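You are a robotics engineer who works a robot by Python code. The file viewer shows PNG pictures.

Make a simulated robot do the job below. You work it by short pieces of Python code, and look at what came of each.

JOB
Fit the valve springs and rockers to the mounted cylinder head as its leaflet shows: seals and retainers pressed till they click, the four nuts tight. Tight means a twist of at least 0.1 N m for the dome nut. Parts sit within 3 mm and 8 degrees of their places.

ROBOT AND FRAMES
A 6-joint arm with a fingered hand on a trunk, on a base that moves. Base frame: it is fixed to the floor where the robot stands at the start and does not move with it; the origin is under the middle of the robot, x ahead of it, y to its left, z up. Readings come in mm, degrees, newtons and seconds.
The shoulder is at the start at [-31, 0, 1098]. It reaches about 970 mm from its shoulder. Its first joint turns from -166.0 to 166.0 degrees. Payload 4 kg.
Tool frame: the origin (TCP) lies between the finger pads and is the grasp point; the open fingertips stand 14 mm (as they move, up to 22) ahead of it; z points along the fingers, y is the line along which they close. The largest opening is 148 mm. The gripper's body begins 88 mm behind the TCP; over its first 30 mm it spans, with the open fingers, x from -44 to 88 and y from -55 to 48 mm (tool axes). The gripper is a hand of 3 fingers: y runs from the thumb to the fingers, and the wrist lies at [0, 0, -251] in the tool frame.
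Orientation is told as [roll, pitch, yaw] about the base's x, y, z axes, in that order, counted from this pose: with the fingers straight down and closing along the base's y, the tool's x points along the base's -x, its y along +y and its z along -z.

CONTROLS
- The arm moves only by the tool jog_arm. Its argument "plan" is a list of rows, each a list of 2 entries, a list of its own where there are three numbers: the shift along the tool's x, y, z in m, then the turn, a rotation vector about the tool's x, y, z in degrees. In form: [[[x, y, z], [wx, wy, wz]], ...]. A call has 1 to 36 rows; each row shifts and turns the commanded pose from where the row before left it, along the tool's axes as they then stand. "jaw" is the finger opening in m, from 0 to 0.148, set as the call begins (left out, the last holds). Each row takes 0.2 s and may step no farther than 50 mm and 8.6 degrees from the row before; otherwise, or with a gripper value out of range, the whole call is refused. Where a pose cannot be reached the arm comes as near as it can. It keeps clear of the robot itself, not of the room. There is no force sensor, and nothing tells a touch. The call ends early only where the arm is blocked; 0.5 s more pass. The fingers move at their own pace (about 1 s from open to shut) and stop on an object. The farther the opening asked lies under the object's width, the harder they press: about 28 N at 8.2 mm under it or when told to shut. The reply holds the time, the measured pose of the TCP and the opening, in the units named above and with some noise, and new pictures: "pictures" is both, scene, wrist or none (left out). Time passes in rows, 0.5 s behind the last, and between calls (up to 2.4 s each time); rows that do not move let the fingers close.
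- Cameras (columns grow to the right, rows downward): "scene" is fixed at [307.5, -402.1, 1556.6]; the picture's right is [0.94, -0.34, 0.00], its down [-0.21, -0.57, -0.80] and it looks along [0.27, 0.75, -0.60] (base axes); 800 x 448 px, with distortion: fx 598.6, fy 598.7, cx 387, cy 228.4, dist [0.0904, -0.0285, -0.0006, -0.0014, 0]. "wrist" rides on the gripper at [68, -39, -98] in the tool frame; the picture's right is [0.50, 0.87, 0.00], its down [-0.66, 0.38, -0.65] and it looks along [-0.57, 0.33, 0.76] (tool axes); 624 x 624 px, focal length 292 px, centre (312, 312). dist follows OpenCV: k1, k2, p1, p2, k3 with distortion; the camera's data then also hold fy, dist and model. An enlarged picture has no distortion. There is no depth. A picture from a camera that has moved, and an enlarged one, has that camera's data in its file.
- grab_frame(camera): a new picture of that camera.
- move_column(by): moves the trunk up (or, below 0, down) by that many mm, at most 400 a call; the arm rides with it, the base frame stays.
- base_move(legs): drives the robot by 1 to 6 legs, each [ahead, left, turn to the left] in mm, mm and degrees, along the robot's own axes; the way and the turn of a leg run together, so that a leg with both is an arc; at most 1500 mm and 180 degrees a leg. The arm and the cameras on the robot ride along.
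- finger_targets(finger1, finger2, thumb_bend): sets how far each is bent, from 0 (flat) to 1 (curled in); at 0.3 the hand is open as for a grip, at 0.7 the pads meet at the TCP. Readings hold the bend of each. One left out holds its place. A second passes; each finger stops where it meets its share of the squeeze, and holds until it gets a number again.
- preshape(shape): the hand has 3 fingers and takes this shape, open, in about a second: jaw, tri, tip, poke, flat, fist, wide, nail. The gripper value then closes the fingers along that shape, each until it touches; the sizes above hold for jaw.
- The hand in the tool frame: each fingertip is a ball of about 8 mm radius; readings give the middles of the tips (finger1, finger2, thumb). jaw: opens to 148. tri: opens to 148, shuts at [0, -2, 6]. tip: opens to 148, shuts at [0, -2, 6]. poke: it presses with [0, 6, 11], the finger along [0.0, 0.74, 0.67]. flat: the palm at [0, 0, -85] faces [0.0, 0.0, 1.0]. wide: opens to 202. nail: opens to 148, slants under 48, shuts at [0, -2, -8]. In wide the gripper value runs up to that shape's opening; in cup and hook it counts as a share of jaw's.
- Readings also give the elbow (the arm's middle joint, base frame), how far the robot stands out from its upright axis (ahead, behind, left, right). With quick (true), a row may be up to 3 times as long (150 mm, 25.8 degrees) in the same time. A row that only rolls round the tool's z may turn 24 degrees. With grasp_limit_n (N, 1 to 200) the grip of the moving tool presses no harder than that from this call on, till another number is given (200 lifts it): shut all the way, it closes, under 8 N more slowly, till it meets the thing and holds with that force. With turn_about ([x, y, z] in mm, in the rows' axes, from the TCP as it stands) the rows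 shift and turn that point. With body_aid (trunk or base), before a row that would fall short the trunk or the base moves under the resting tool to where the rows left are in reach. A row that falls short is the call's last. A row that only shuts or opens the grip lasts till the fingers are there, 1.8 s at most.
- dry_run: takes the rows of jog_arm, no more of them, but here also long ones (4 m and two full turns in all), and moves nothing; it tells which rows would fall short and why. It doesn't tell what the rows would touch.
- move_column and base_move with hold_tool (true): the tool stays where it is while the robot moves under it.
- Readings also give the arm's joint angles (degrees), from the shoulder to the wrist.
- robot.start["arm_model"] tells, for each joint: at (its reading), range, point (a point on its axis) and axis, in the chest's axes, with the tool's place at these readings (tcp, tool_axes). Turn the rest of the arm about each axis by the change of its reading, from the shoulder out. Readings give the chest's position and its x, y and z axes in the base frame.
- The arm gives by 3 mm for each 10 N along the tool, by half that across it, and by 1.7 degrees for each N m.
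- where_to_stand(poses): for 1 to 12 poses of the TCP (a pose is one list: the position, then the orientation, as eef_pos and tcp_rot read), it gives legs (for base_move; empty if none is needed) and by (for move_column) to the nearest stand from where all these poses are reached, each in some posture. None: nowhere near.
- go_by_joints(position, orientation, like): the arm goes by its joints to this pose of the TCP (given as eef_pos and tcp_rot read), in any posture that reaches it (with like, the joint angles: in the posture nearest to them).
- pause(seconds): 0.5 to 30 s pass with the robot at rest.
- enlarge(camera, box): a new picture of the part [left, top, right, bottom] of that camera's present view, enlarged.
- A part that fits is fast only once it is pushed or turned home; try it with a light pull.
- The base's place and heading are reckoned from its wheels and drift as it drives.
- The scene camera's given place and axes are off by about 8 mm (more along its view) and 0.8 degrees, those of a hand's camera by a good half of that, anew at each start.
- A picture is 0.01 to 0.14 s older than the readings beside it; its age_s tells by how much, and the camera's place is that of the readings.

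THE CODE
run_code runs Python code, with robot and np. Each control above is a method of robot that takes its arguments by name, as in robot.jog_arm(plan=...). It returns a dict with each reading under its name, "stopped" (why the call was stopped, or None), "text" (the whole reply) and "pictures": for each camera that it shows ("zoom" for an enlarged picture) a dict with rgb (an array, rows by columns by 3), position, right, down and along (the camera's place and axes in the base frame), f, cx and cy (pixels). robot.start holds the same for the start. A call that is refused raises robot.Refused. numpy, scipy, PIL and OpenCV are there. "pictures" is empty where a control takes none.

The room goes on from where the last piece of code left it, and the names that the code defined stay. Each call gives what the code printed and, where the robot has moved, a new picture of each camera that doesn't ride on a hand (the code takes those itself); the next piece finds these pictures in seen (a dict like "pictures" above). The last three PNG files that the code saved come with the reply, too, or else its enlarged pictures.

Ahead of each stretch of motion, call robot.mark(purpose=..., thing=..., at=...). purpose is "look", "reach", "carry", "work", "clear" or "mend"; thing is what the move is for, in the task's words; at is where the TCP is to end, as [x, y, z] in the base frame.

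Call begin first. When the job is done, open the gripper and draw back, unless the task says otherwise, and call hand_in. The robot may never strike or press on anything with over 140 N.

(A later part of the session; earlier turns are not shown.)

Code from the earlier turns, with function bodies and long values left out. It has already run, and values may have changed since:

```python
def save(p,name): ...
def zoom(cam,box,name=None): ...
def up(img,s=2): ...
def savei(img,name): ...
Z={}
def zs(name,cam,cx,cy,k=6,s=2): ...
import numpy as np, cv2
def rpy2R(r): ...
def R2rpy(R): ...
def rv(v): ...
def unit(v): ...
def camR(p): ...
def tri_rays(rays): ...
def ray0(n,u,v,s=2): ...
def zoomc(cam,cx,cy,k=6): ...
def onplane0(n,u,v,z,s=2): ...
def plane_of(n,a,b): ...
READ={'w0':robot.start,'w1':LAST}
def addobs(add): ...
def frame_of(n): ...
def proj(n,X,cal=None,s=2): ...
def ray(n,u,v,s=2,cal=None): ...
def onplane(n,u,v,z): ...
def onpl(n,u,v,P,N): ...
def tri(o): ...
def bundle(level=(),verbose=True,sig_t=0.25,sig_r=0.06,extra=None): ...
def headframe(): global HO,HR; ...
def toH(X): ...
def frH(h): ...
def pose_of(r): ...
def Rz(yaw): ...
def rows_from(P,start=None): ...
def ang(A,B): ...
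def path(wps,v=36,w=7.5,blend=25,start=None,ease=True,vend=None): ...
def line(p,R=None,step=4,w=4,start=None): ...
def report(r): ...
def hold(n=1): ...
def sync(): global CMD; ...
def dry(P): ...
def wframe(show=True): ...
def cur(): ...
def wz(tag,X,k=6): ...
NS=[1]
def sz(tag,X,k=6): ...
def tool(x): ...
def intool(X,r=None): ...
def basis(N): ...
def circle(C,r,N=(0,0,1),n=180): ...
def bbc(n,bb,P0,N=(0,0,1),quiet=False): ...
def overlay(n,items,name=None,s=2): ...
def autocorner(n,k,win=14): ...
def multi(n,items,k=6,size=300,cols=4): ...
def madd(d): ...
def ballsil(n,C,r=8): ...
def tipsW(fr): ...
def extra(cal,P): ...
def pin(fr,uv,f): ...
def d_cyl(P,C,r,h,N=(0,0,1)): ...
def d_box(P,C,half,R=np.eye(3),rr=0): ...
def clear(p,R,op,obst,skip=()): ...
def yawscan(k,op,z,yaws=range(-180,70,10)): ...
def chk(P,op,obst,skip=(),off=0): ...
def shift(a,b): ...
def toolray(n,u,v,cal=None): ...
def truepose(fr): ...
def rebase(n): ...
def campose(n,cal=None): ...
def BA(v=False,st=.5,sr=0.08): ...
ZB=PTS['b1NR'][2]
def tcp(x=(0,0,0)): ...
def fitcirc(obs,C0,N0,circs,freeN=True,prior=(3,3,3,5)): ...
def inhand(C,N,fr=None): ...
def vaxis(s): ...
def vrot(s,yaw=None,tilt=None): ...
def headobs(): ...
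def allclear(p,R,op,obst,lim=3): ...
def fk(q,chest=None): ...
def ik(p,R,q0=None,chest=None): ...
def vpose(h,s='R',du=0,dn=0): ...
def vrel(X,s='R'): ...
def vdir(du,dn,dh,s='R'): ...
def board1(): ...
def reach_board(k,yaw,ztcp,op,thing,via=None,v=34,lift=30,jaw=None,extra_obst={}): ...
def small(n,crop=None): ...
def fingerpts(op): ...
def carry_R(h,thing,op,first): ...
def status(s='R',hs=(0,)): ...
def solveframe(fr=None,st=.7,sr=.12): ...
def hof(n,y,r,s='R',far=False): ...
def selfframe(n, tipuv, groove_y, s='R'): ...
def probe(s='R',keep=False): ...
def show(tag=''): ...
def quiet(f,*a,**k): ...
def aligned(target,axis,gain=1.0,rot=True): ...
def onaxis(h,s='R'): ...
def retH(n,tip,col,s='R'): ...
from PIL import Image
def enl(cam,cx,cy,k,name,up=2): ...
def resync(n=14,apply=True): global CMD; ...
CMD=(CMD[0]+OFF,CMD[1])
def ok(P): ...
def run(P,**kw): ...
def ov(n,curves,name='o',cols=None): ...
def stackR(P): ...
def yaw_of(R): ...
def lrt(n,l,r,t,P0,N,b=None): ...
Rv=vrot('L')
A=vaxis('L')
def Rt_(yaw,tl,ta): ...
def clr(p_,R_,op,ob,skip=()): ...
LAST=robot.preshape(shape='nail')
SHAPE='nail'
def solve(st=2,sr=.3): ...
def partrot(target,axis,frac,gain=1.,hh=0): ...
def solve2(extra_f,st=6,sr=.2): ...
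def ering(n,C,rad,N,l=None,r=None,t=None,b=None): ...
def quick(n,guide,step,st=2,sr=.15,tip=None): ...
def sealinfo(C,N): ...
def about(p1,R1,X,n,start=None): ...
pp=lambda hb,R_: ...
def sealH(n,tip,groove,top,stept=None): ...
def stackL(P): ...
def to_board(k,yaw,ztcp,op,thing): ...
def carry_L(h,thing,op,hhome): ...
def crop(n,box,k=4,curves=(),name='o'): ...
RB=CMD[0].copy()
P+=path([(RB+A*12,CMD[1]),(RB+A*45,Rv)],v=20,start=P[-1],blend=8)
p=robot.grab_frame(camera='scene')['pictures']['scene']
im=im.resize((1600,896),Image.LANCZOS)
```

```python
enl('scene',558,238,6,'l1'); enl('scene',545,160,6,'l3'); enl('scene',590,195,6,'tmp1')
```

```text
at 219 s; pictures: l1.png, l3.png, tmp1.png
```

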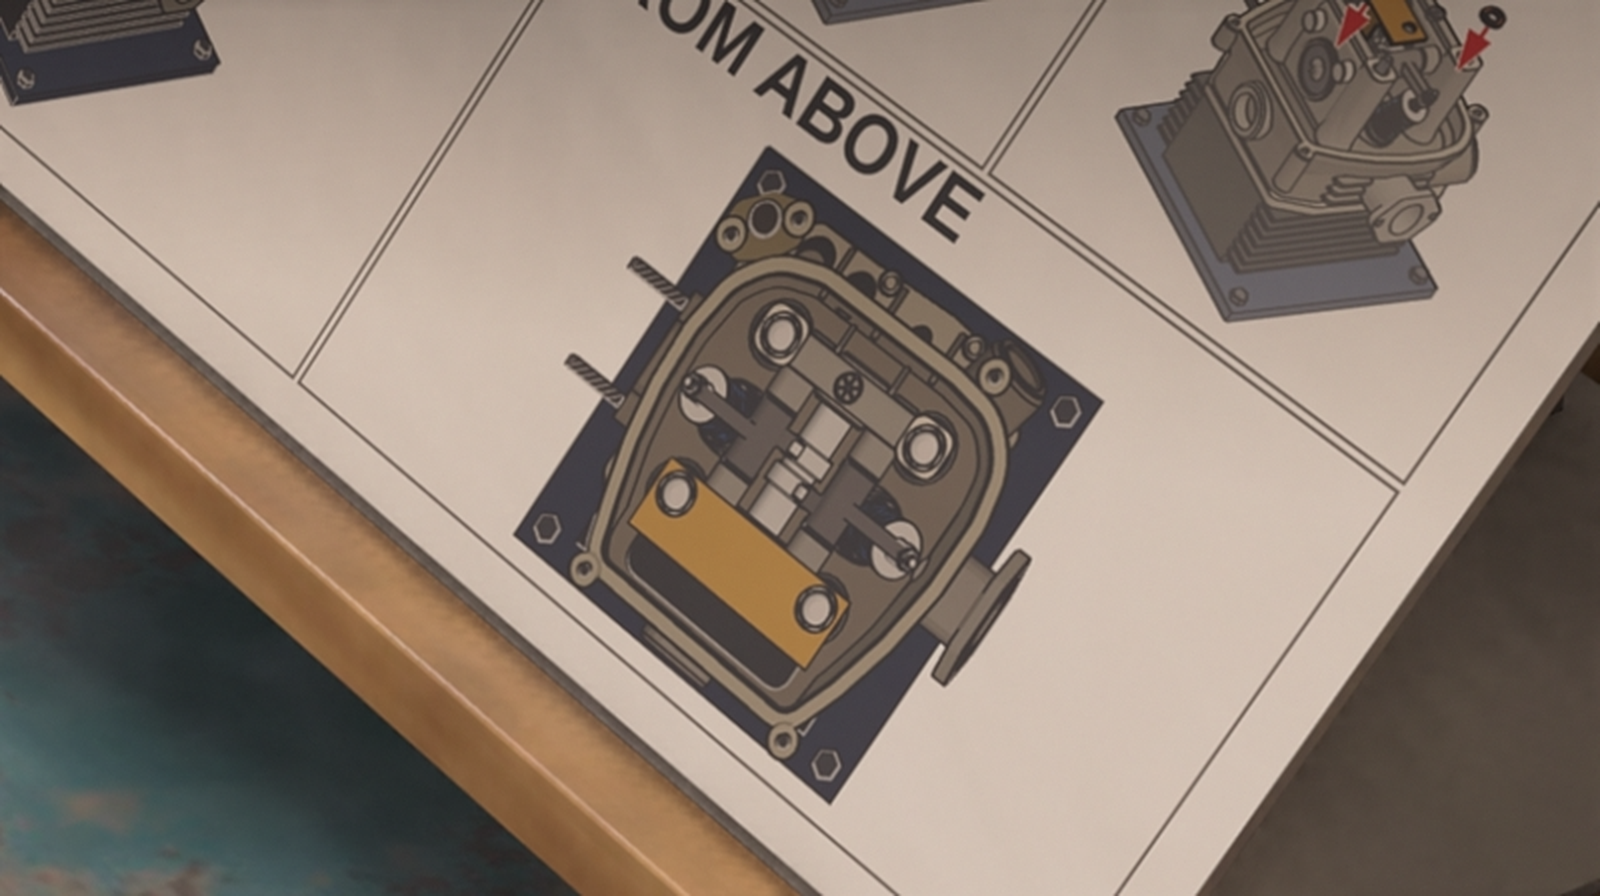

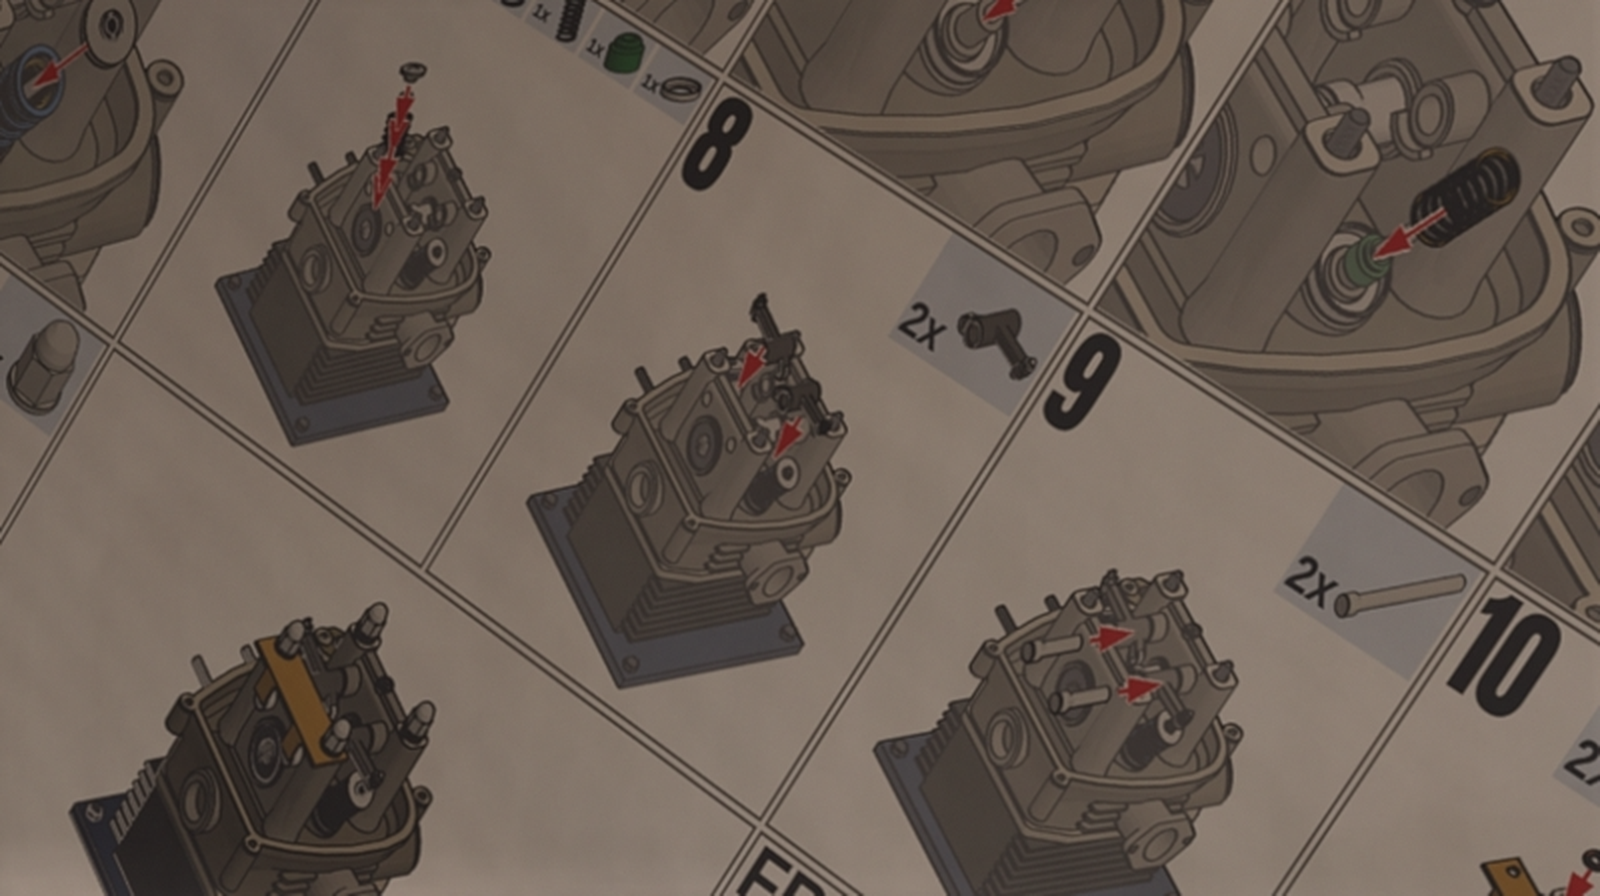

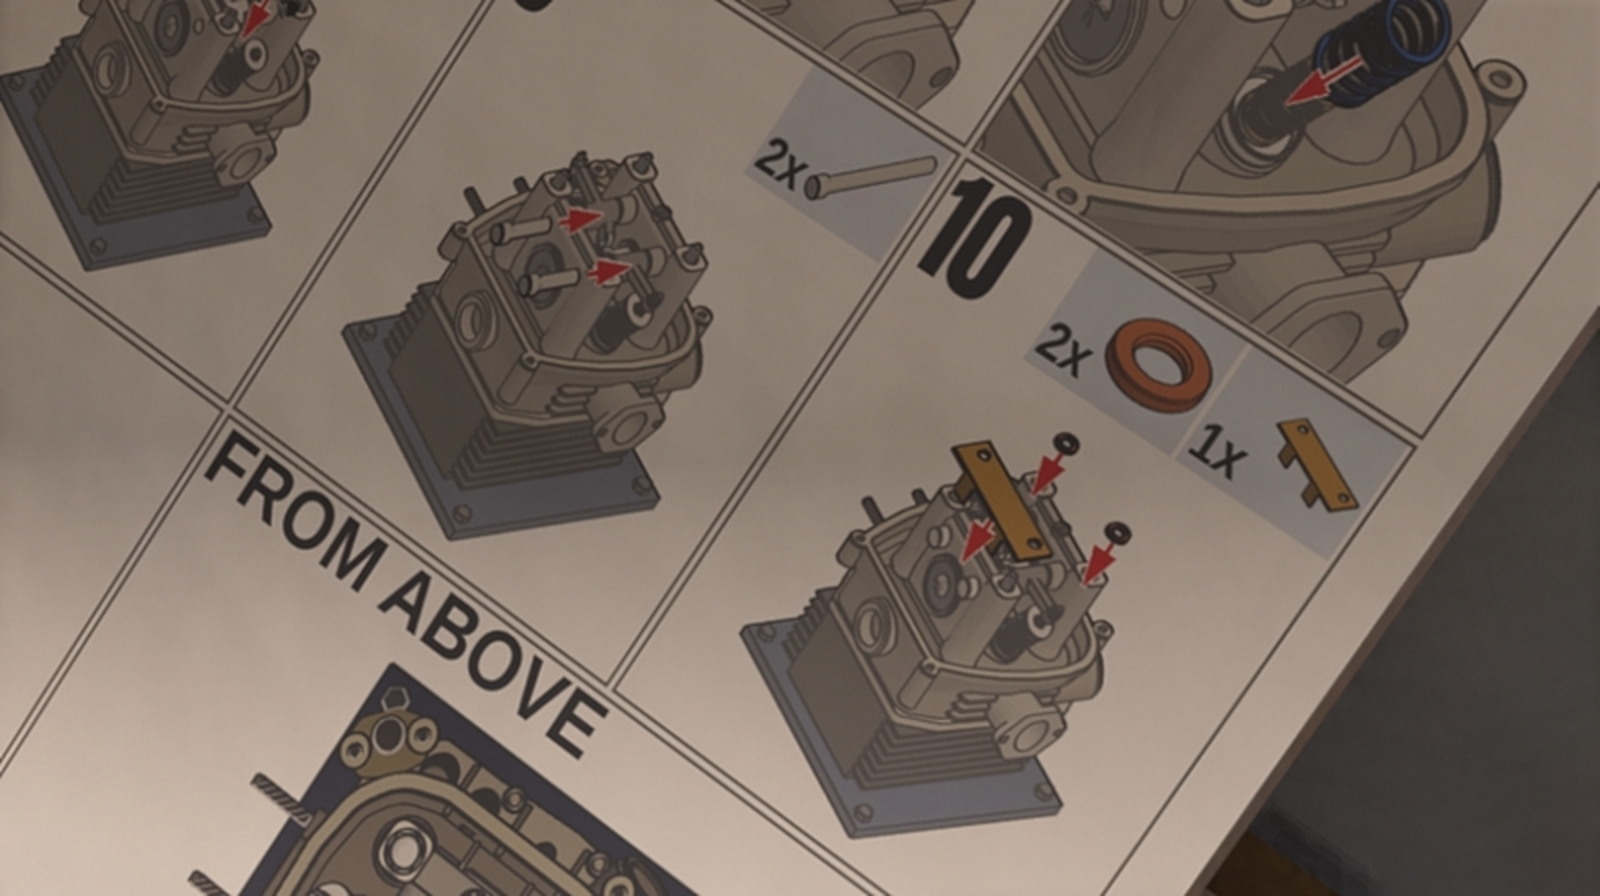

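```python
crop('s0_b2',(600,40,1200,400),3,name='o')
print([k for k in Z if k.startswith('w0')])
print(Z['s0_b2']['rgb'].shape)
```

```text
['w0_board', 'w0_head', 'w0_b2', 'w0_t1', 'w0_t2', 'w0_t3', 'w0', 'w0_top']
(448, 800, 3)
at 219 s; pictures: o.png
```

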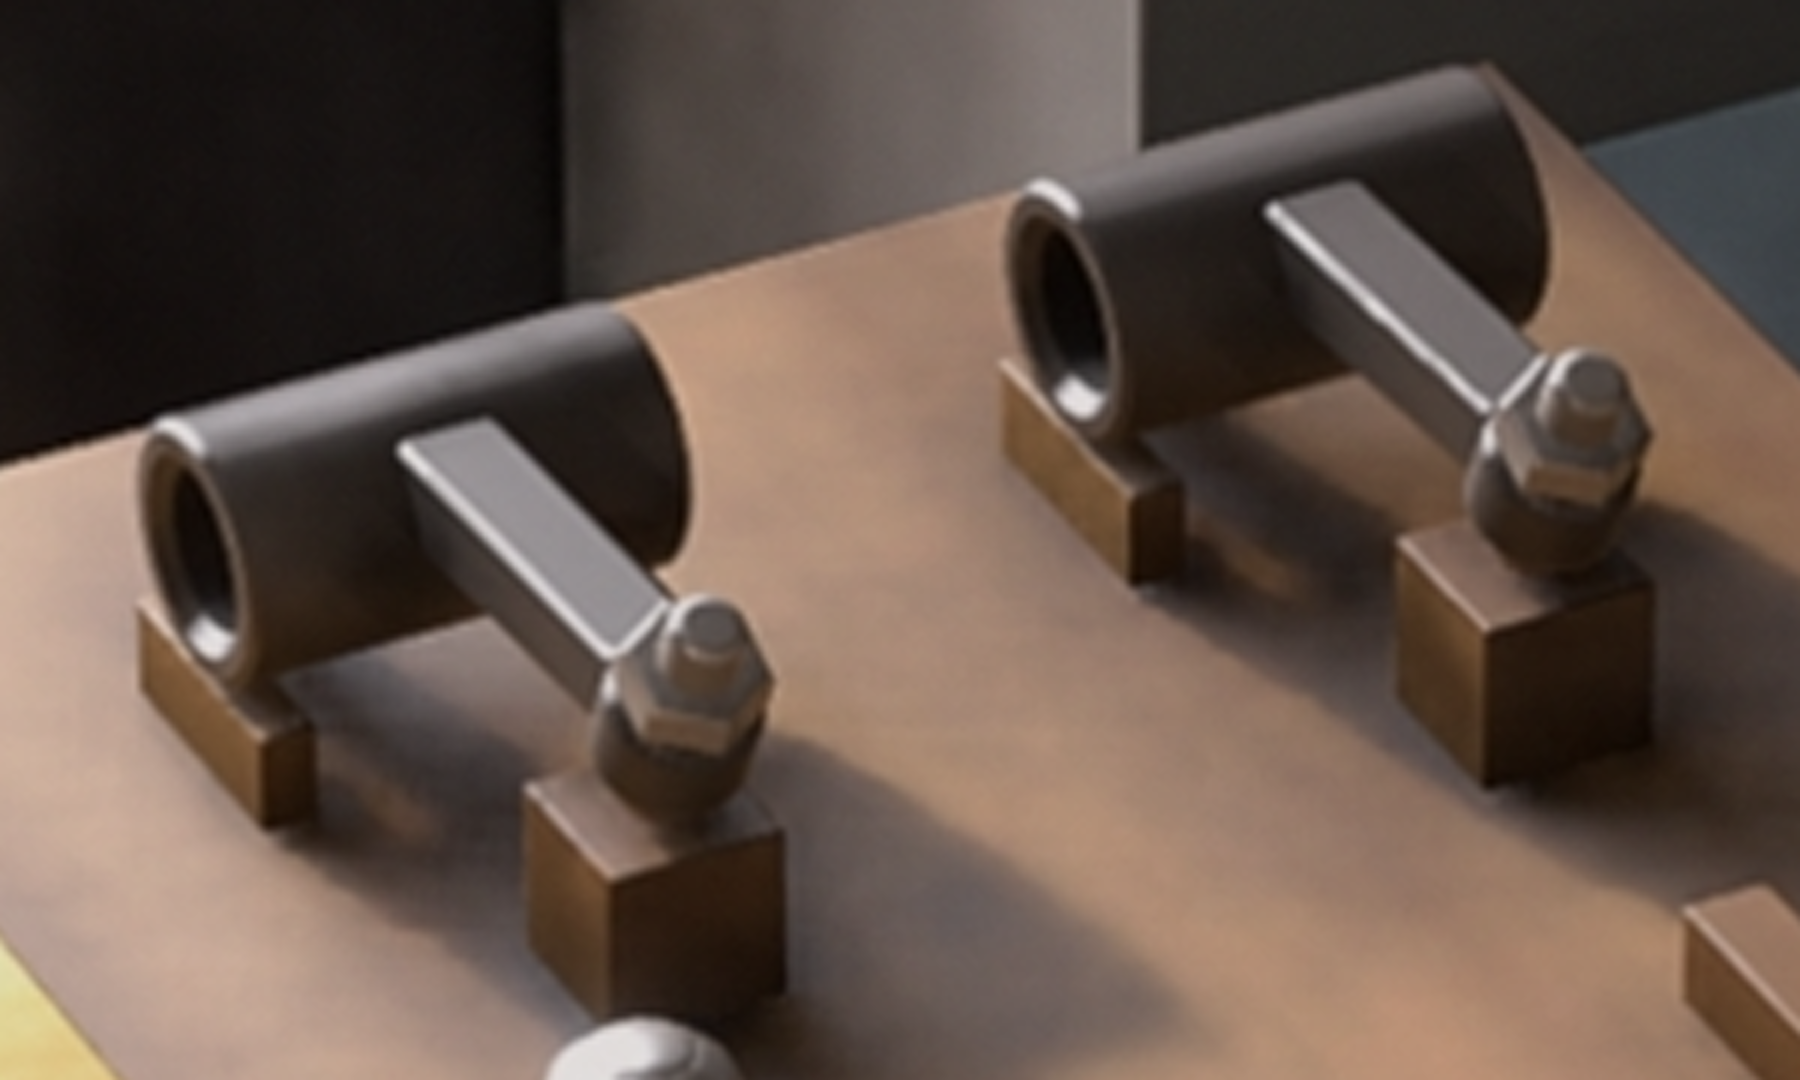

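View /workdir/runs/start0/w0_b2.png

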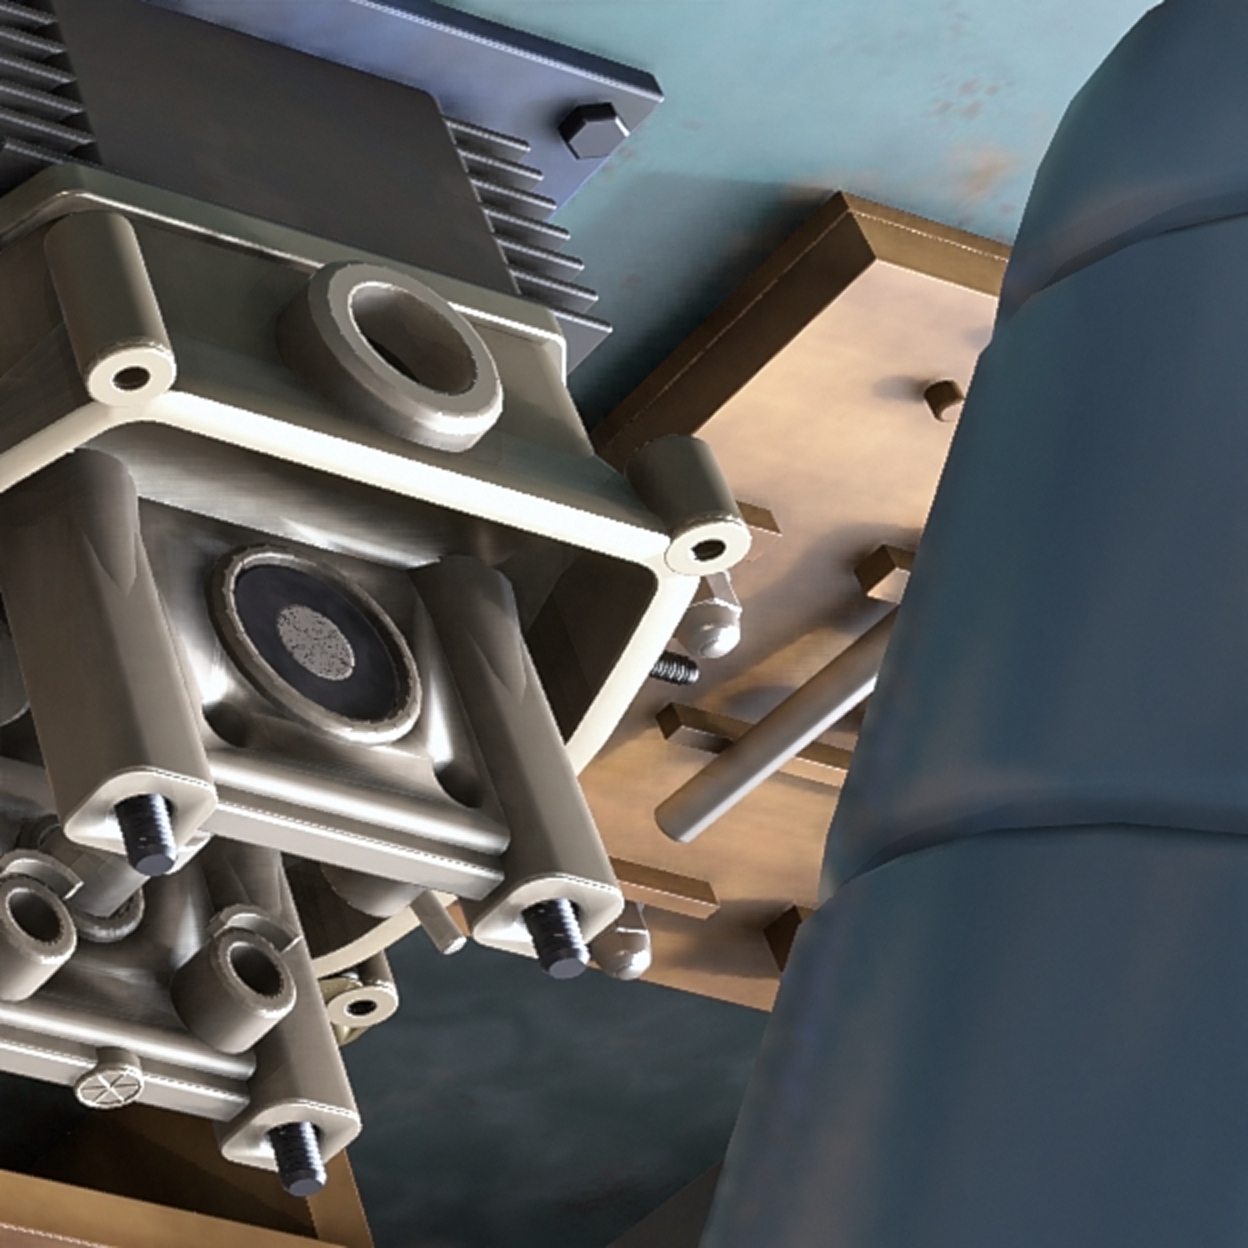

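```python
def cp(x,y,box=(600,40),k=3): return (box[0]+(x+.5)/k-.5, box[1]+(y+.5)/k-.5)
n='s0_b2'
def vert(n,bot,top,z=ZB):
    B=onplane(n,*bot,z); 
    hs=np.linspace(0,40,401); q=proj(n,np.array([B+[0,0,h] for h in hs])); i=np.argmin(np.linalg.norm(q-np.array(top),axis=1))
    return B,hs[i]
for nm,b,t in [('r1 hubblk a',(140,690),(137,605)),('b',(265,828),(262,742)),('c',(315,815),(315,727)),('r1 adjblk a',(527,940),(525,787)),('b',(612,1030),(612,880)),('c',(788,990),(785,830)),
               ('r2 hubblk a',(1002,447),(1000,362)),('b',(1133,585),(1135,495)),('c',(1185,572),(1187,482)),('r2 adjblk a',(1397,697),(1398,543)),('b',(1485,787),(1488,632)),('c',(1652,740),(1657,585))]:
    B,h=vert(n,cp(*b),cp(*t)); print(nm,B.round(1),toH(B).round(1),h)
```

```text
r1 hubblk a [617.9 665.9 819.6] [  40.2  331.3 -163.7] 6.300000000000001
b [620.8 648.9 819.6] [  40.6  314.  -163.7] 6.4
c [624.1 649.3 819.6] [  43.9  313.9 -163.7] 6.5
r1 adjblk a [632.4 632.2 819.6] [  49.6  295.9 -163.7] 11.3
b [634.3 621.4 819.6] [  49.9  284.9 -163.7] 11.0
c [645.8 622.1 819.6] [  61.4  283.9 -163.7] 11.8
r2 hubblk a [677.4 675.2 819.6] [ 100.4  331.8 -163.7] 6.4
b [680.1 657.7 819.6] [ 100.6  314.  -163.7] 6.7
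c [683.7 658.1 819.6] [ 104.2  313.9 -163.7] 6.7
r2 adjblk a [691.6 640.6 819.6] [ 109.4  295.5 -163.7] 11.4
b [693.5 629.5 819.6] [ 109.6  284.2 -163.7] 11.5
c [705.  631.2 819.6] [ 121.3  284.2 -163.7] 11.5
at 219 s; pictures: none, as the robot has not moved
```

```python
U=HR[:,0] if abs(HR[0,0]-np.cos(np.radians(8.43)))<.01 and HR[1,0]>0 else None
print(HR)
def onu(n,uv,u): return toH(onpl(n,uv[0],uv[1],frH([u,0,0]),HR[:,0]))
H1=np.array([55.5,322.8,-163.7+14.7]); H2=np.array([115.4,322.8,-163.7+14.7])
for nm,xy,u,H in [('screwtop',(712,625),55.5,H1),('nuttop',(698,668),55.5,H1),('hubface',(197,555),41,H1),('armtop hub',(445,432),55.5,H1),('armtop end',(640,622),55.5,H1),
                  ('screwtop2',(1590,380),115.4,H2),('nuttop2',(1574,420),115.4,H2),('hubface2',(1065,312),100.9,H2)]:
    print(nm,(onu(n,cp(*xy),u)-H).round(1))
```

```text
[[ 0.99 -0.15  0.  ]
 [ 0.15  0.99  0.  ]
 [ 0.    0.    1.  ]]
screwtop [  0.  -40.8  14.8]
nuttop [  0.  -38.9  10.6]
hubface [-14.5   1.2  -0.6]
armtop hub [ 0.  -4.   7.1]
armtop end [  0.  -31.    9.2]
screwtop2 [  0.  -40.5  14.6]
nuttop2 [ -0.  -38.6  10.6]
hubface2 [-14.5   1.3  -0.3]
at 219 s; pictures: none, as the robot has not moved
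```

```python
_sh=SHAPE; SHAPE='jaw'
RKF=np.array([0,-32.7,-3.3]); RKA=np.array([0,-np.sin(np.radians(24.8)),np.cos(np.radians(24.8))])
ob=headobs(); ob['stackR']=stackR; ob['stackL']=stackL
hubR=np.array([0,-23,-26.5])
for tilt in (15,25,35,45):
  for h in (8,12):
    for op in (9.4,16):
        R=vrot('R',-120,tilt); ball=frH(hubR+RKF+RKA*h); p=ball-R@[0,0,6]
        print(tilt,h,op,allclear(p,R,op,ob,6))
SHAPE=_sh
```

```text
15 8 9.4 ['towerFR:f0.0 -1.9', 'studFR:f0.1 -1.9', 'wall1:f0.0 3.3', 'towerNR:f2.0 3.2', 'studNR:f2.1 2.7', 'stackR:f0.0 -0.4']
15 8 16 ['towerFR:f0.0 -3.3', 'studFR:f0.1 -3.9', 'wall1:f0.0 1.9', 'towerNR:f2.0 1.3', 'studNR:f2.1 1.5', 'stackR:f0.0 0.5']
15 12 9.4 ['towerFR:f0.0 1.3', 'studFR:f0.1 0.5', 'towerNR:f2.0 5.8', 'studNR:f2.1 5.7', 'stackR:f0.0 3.6']
15 12 16 ['towerFR:f0.0 -0.2', 'studFR:f0.1 -1.5', 'wall1:f0.0 5.3', 'towerNR:f2.0 3.7', 'studNR:f2.1 4.4', 'stackR:f0.0 4.1']
25 8 9.4 ['towerFR:f0.0 0.2', 'studFR:f0.1 1.8', 'towerNR:f2.0 4.9', 'stackR:f1.0 0.6']
25 8 16 ['towerFR:f0.0 -1.2', 'studFR:f0.1 -0.1', 'wall1:f0.0 5.0', 'towerNR:f2.0 2.9', 'studNR:f2.1 5.4', 'stackR:f1.0 1.5']
25 12 9.4 ['towerFR:f0.0 3.4', 'studFR:f0.1 3.9', 'stackR:f1.0 4.6']
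25 12 16 ['towerFR:f0.0 1.9', 'studFR:f0.0 1.8', 'towerNR:f2.0 5.1', 'stackR:f1.0 5.3']
35 8 9.4 ['towerFR:f0.0 2.4', 'studFR:f0.1 5.4', 'stackR:f1.0 -1.6']
35 8 16 ['towerFR:f0.0 0.8', 'studFR:f0.0 3.3', 'towerNR:f2.0 4.4', 'stackR:f1.0 -1.0']
35 12 9.4 ['towerFR:f0.0 5.4', 'stackR:f1.0 2.4']
35 12 16 ['towerFR:f0.0 3.8', 'studFR:f0.0 5.0', 'stackR:f1.0 2.6']
45 8 9.4 ['towerFR:f0.0 4.4', 'stackR:f1.0 -3.7']
45 8 16 ['towerFR:f0.0 2.8', 'towerNR:f2.0 5.7', 'stackR:f1.0 -3.5']
45 12 9.4 ['stackR:f1.0 0.3']
45 12 16 ['towerFR:f0.0 5.5', 'stackR:f1.0 -0.2']
at 219 s; pictures: none, as the robot has not moved
```

```python
H1=np.array([55.5,323.2,-149.1]); H2=np.array([115.4,323.2,-149.1])
def rkrot(side,lean=0,tilt=0):
    B=HR if side=='R' else HR@rv([0,0,180])
    return B@rv([0,-lean,0])@rv([tilt,0,0])@Rz(60)
for nm,H in (('r1',H1),('r2',H2)):
    for lean in (0,5,10,15):
        R=rkrot('R',lean); ball=frH(H+[0,-37,3]); p=ball-R@[0,0,6]
        via=(frH([20,230,20]),rkrot('R',lean)@rv([0,0,70]))
        P=line(via[0],via[1],step=60,w=20)+line(p+[0,0,60],R,step=60,w=20,start=via)+[(p,R)]
        d=quiet(dry,P); print(nm,lean,(R@[0,0,-1]).round(2),d['text'][:300].replace('\n',' | '))
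```

```text
r1 0 [0. 0. 1.] every row is in reach | fingertips at the last pose, as now bent (base frame): [[619.0, 608.0, 851.0], [635.0, 647.0, 851.0], [660.0, 614.0, 851.0]]
r1 5 [-0.09 -0.01  1.  ] every row is in reach | fingertips at the last pose, as now bent (base frame): [[618.0, 607.0, 850.0], [634.0, 646.0, 851.0], [659.0, 614.0, 853.0]]
r1 10 [-0.17 -0.03  0.98] every row is in reach | fingertips at the last pose, as now bent (base frame): [[617.0, 607.0, 847.0], [632.0, 646.0, 851.0], [658.0, 613.0, 855.0]]
r1 15 [-0.26 -0.04  0.97] every row is in reach | fingertips at the last pose, as now bent (base frame): [[616.0, 607.0, 846.0], [631.0, 646.0, 851.0], [656.0, 613.0, 856.0]]
r2 0 [0. 0. 1.] would fall short: row 10, 11 (row 10: the arm is stretched; short by 16.0 mm and 7.0 degrees; the last pose is in reach with the trunk moved by 50.0 mm; with body_aid the robot looks for a place from which the rows are in reach) | fingertips at the last pose, as now bent (base frame): [[679.0, 616.0, 
r2 5 [-0.09 -0.01  1.  ] every row is in reach | fingertips at the last pose, as now bent (base frame): [[677.0, 616.0, 850.0], [693.0, 655.0, 851.0], [718.0, 622.0, 853.0]]
r2 10 [-0.17 -0.03  0.98] every row is in reach | fingertips at the last pose, as now bent (base frame): [[677.0, 616.0, 847.0], [692.0, 655.0, 851.0], [717.0, 622.0, 855.0]]
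r2 15 [-0.26 -0.04  0.97] every row is in reach | fingertips at the last pose, as now bent (base frame): [[676.0, 616.0, 846.0], [691.0, 655.0, 851.0], [716.0, 622.0, 856.0]]
at 219 s; pictures: scene
```

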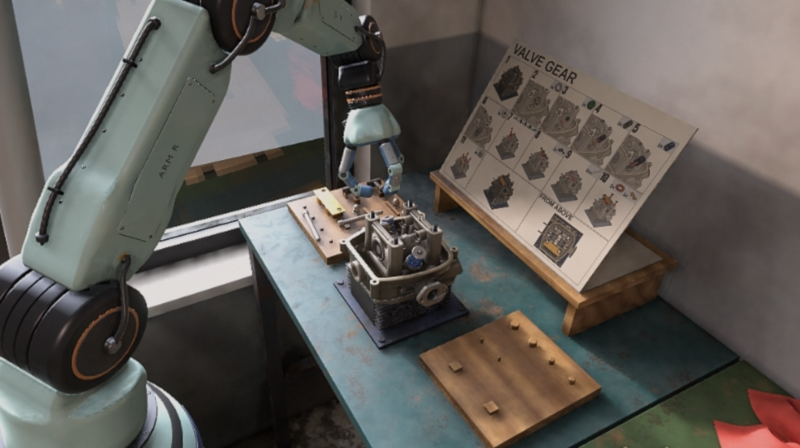

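```python
ob=headobs(); ob['stackR']=stackR; ob['stackL']=stackL; ob.update(board1())
Rp=rkrot('R'); 
P=path([((628,545,965),Rz(-12))],v=36,w=8)
chk(P,31,ob); print(dry(P)['text'][:100])
robot.mark(purpose='reach',thing='first rocker',at=[640,619,845])
r=run(P); print(r['eef_pos'],r['tcp_rot'],r['joint angles']); wframe()
```

```text
rows 15 least clearance (32.7, 'studFL:f1.0', 2)
every row is in reach
every row is in reach
fingertips at the last pose, as now bent (base frame): [[608.0, 560.0, 973.0],
t 222.4 pos [626.5 543.9 964. ] rot [-0.1, 0.2, -11.9] grip 32.1 | meas-cmd (tool) [ 1.24 -1.39  1.  ] [ 0.1  0.2 -0.1] stopped None
[626.5, 543.9, 964.0] [-0.1, 0.2, -11.9] [-42.8, 39.2, 0.0, 70.1, -6.6, 64.5, -32.5]
frame w97
at 222 s; pictures: scene, w97.png
```

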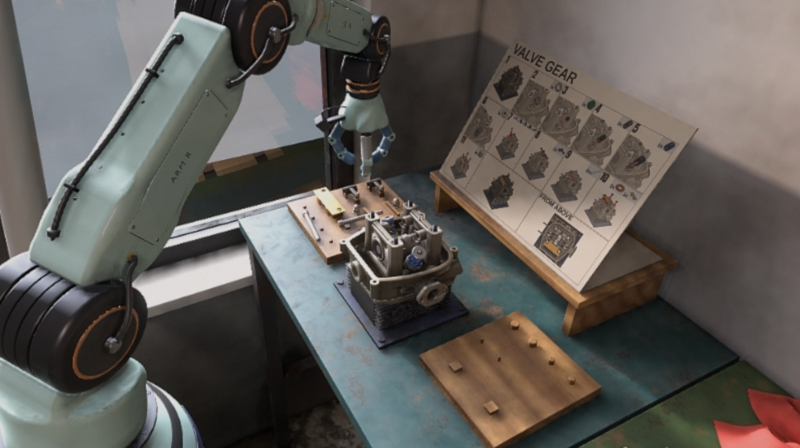

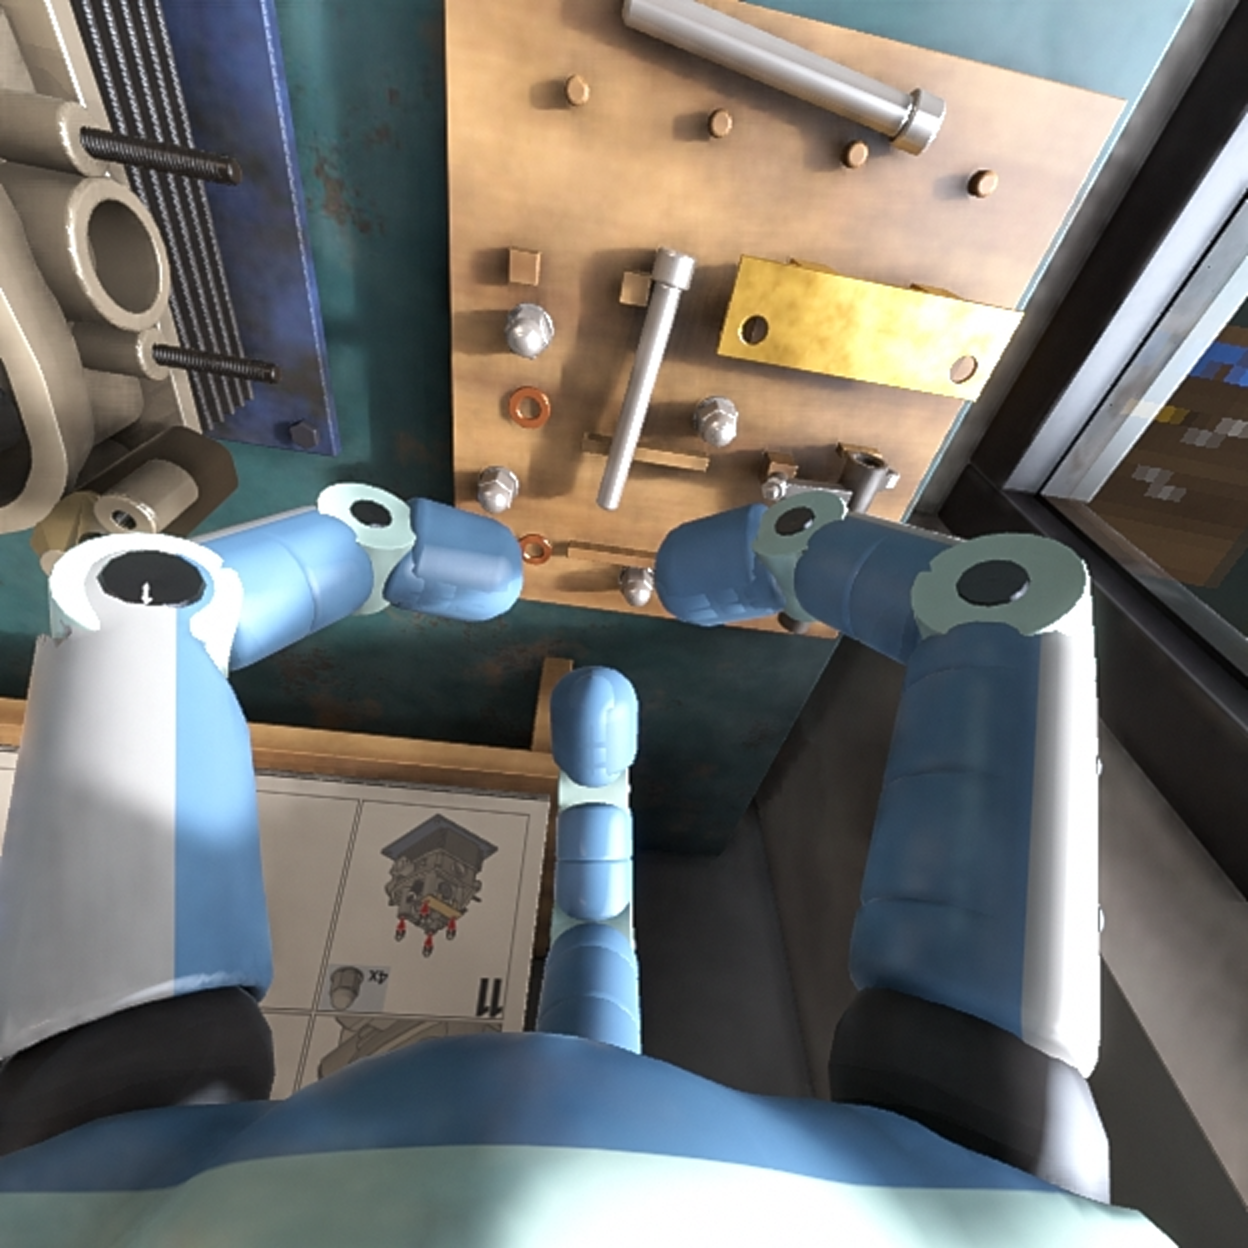

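```python
wz('rk',frH(H1+[0,-10,0]),6); wz('b',frH([60,200,-160]),2.6); wz('c',frH([-30,260,-160]),2.0)
```

```text
at 222 s; pictures: w97_rk.png, w97_b.png, w97_c.png
```

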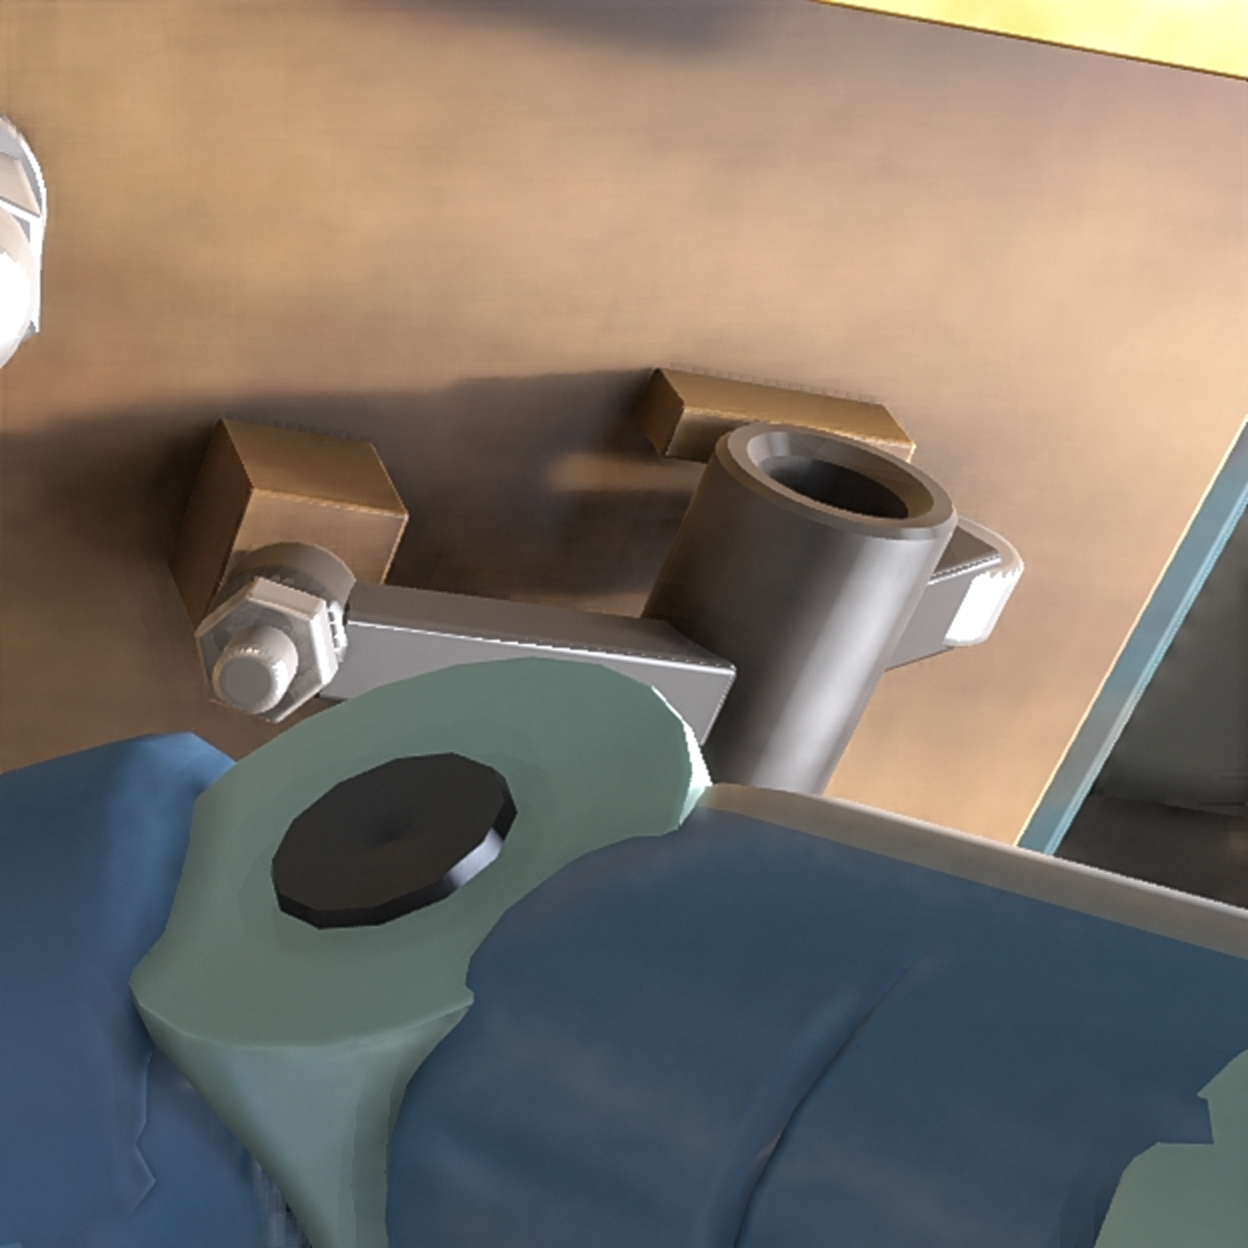

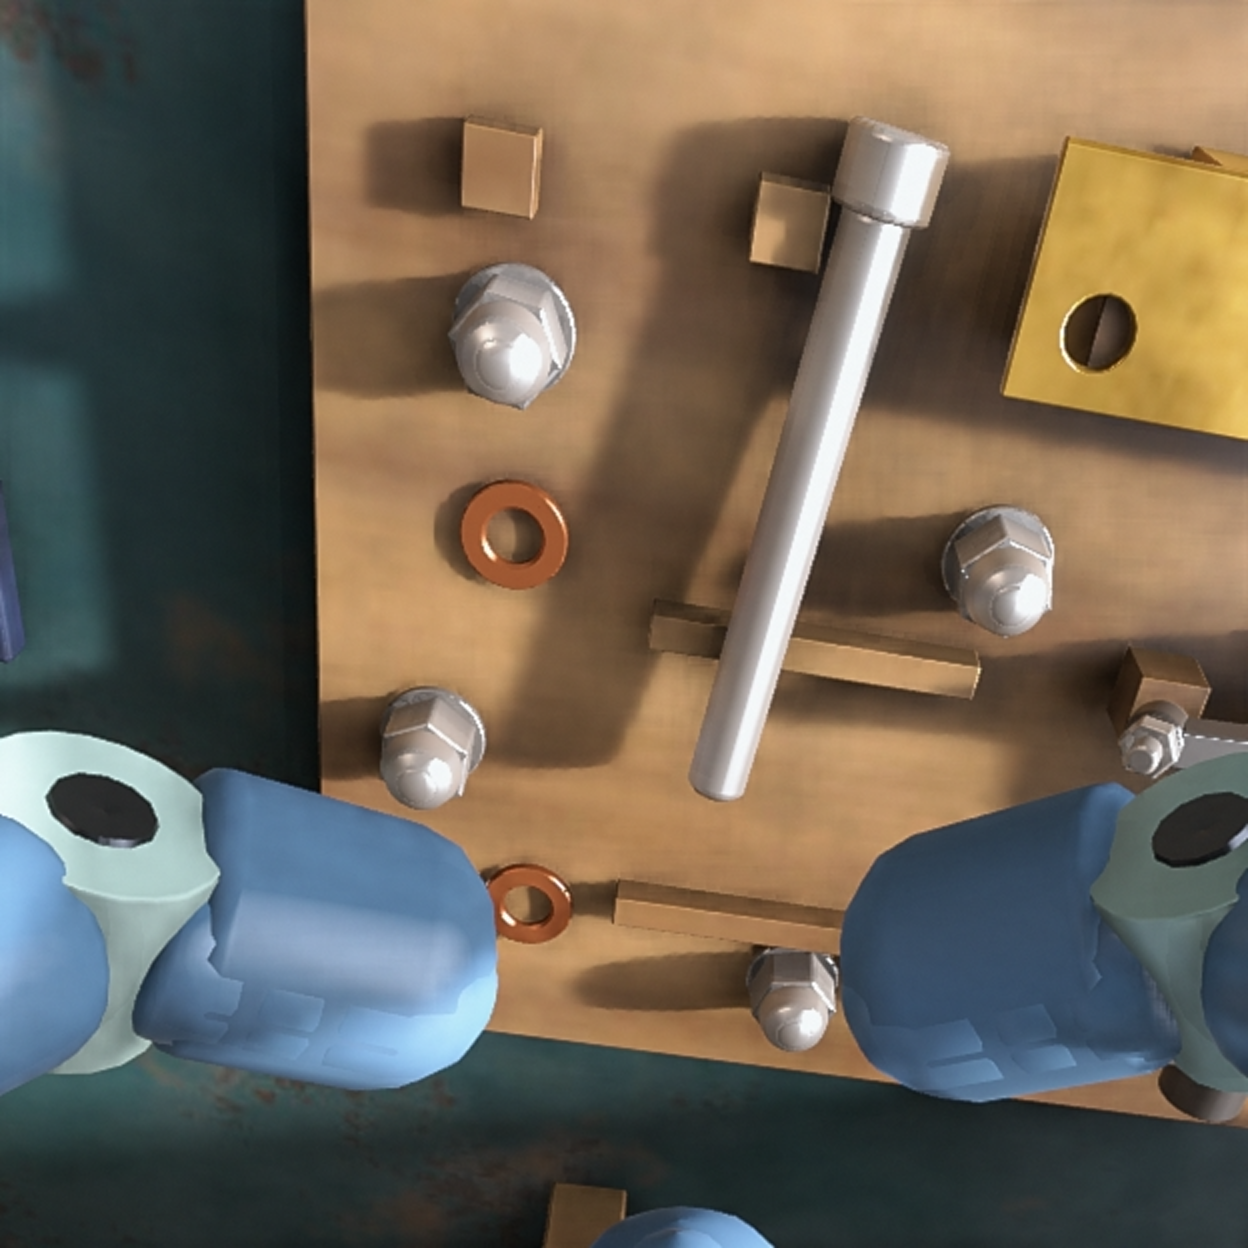

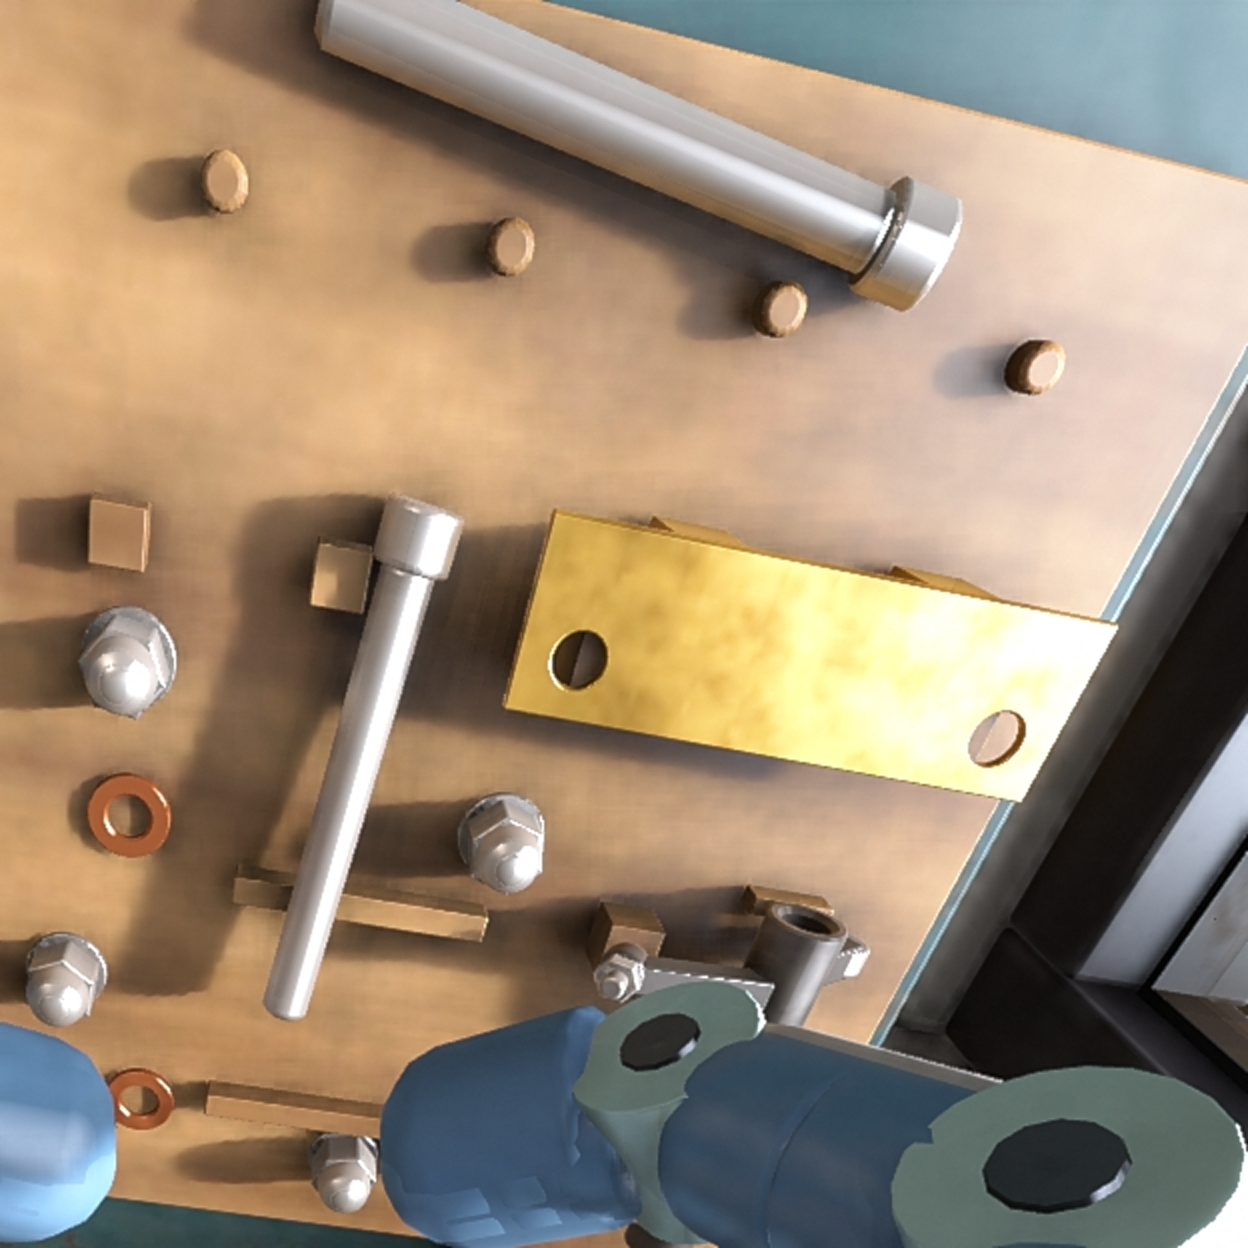

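```python
sz('b2',frH([40,260,-155]),6); sz('b3',frH([-40,230,-160]),6); print(NS)
```

```text
s26_b2
s27_b3
[27]
at 222 s; pictures: s26_b2.png, s27_b3.png
```

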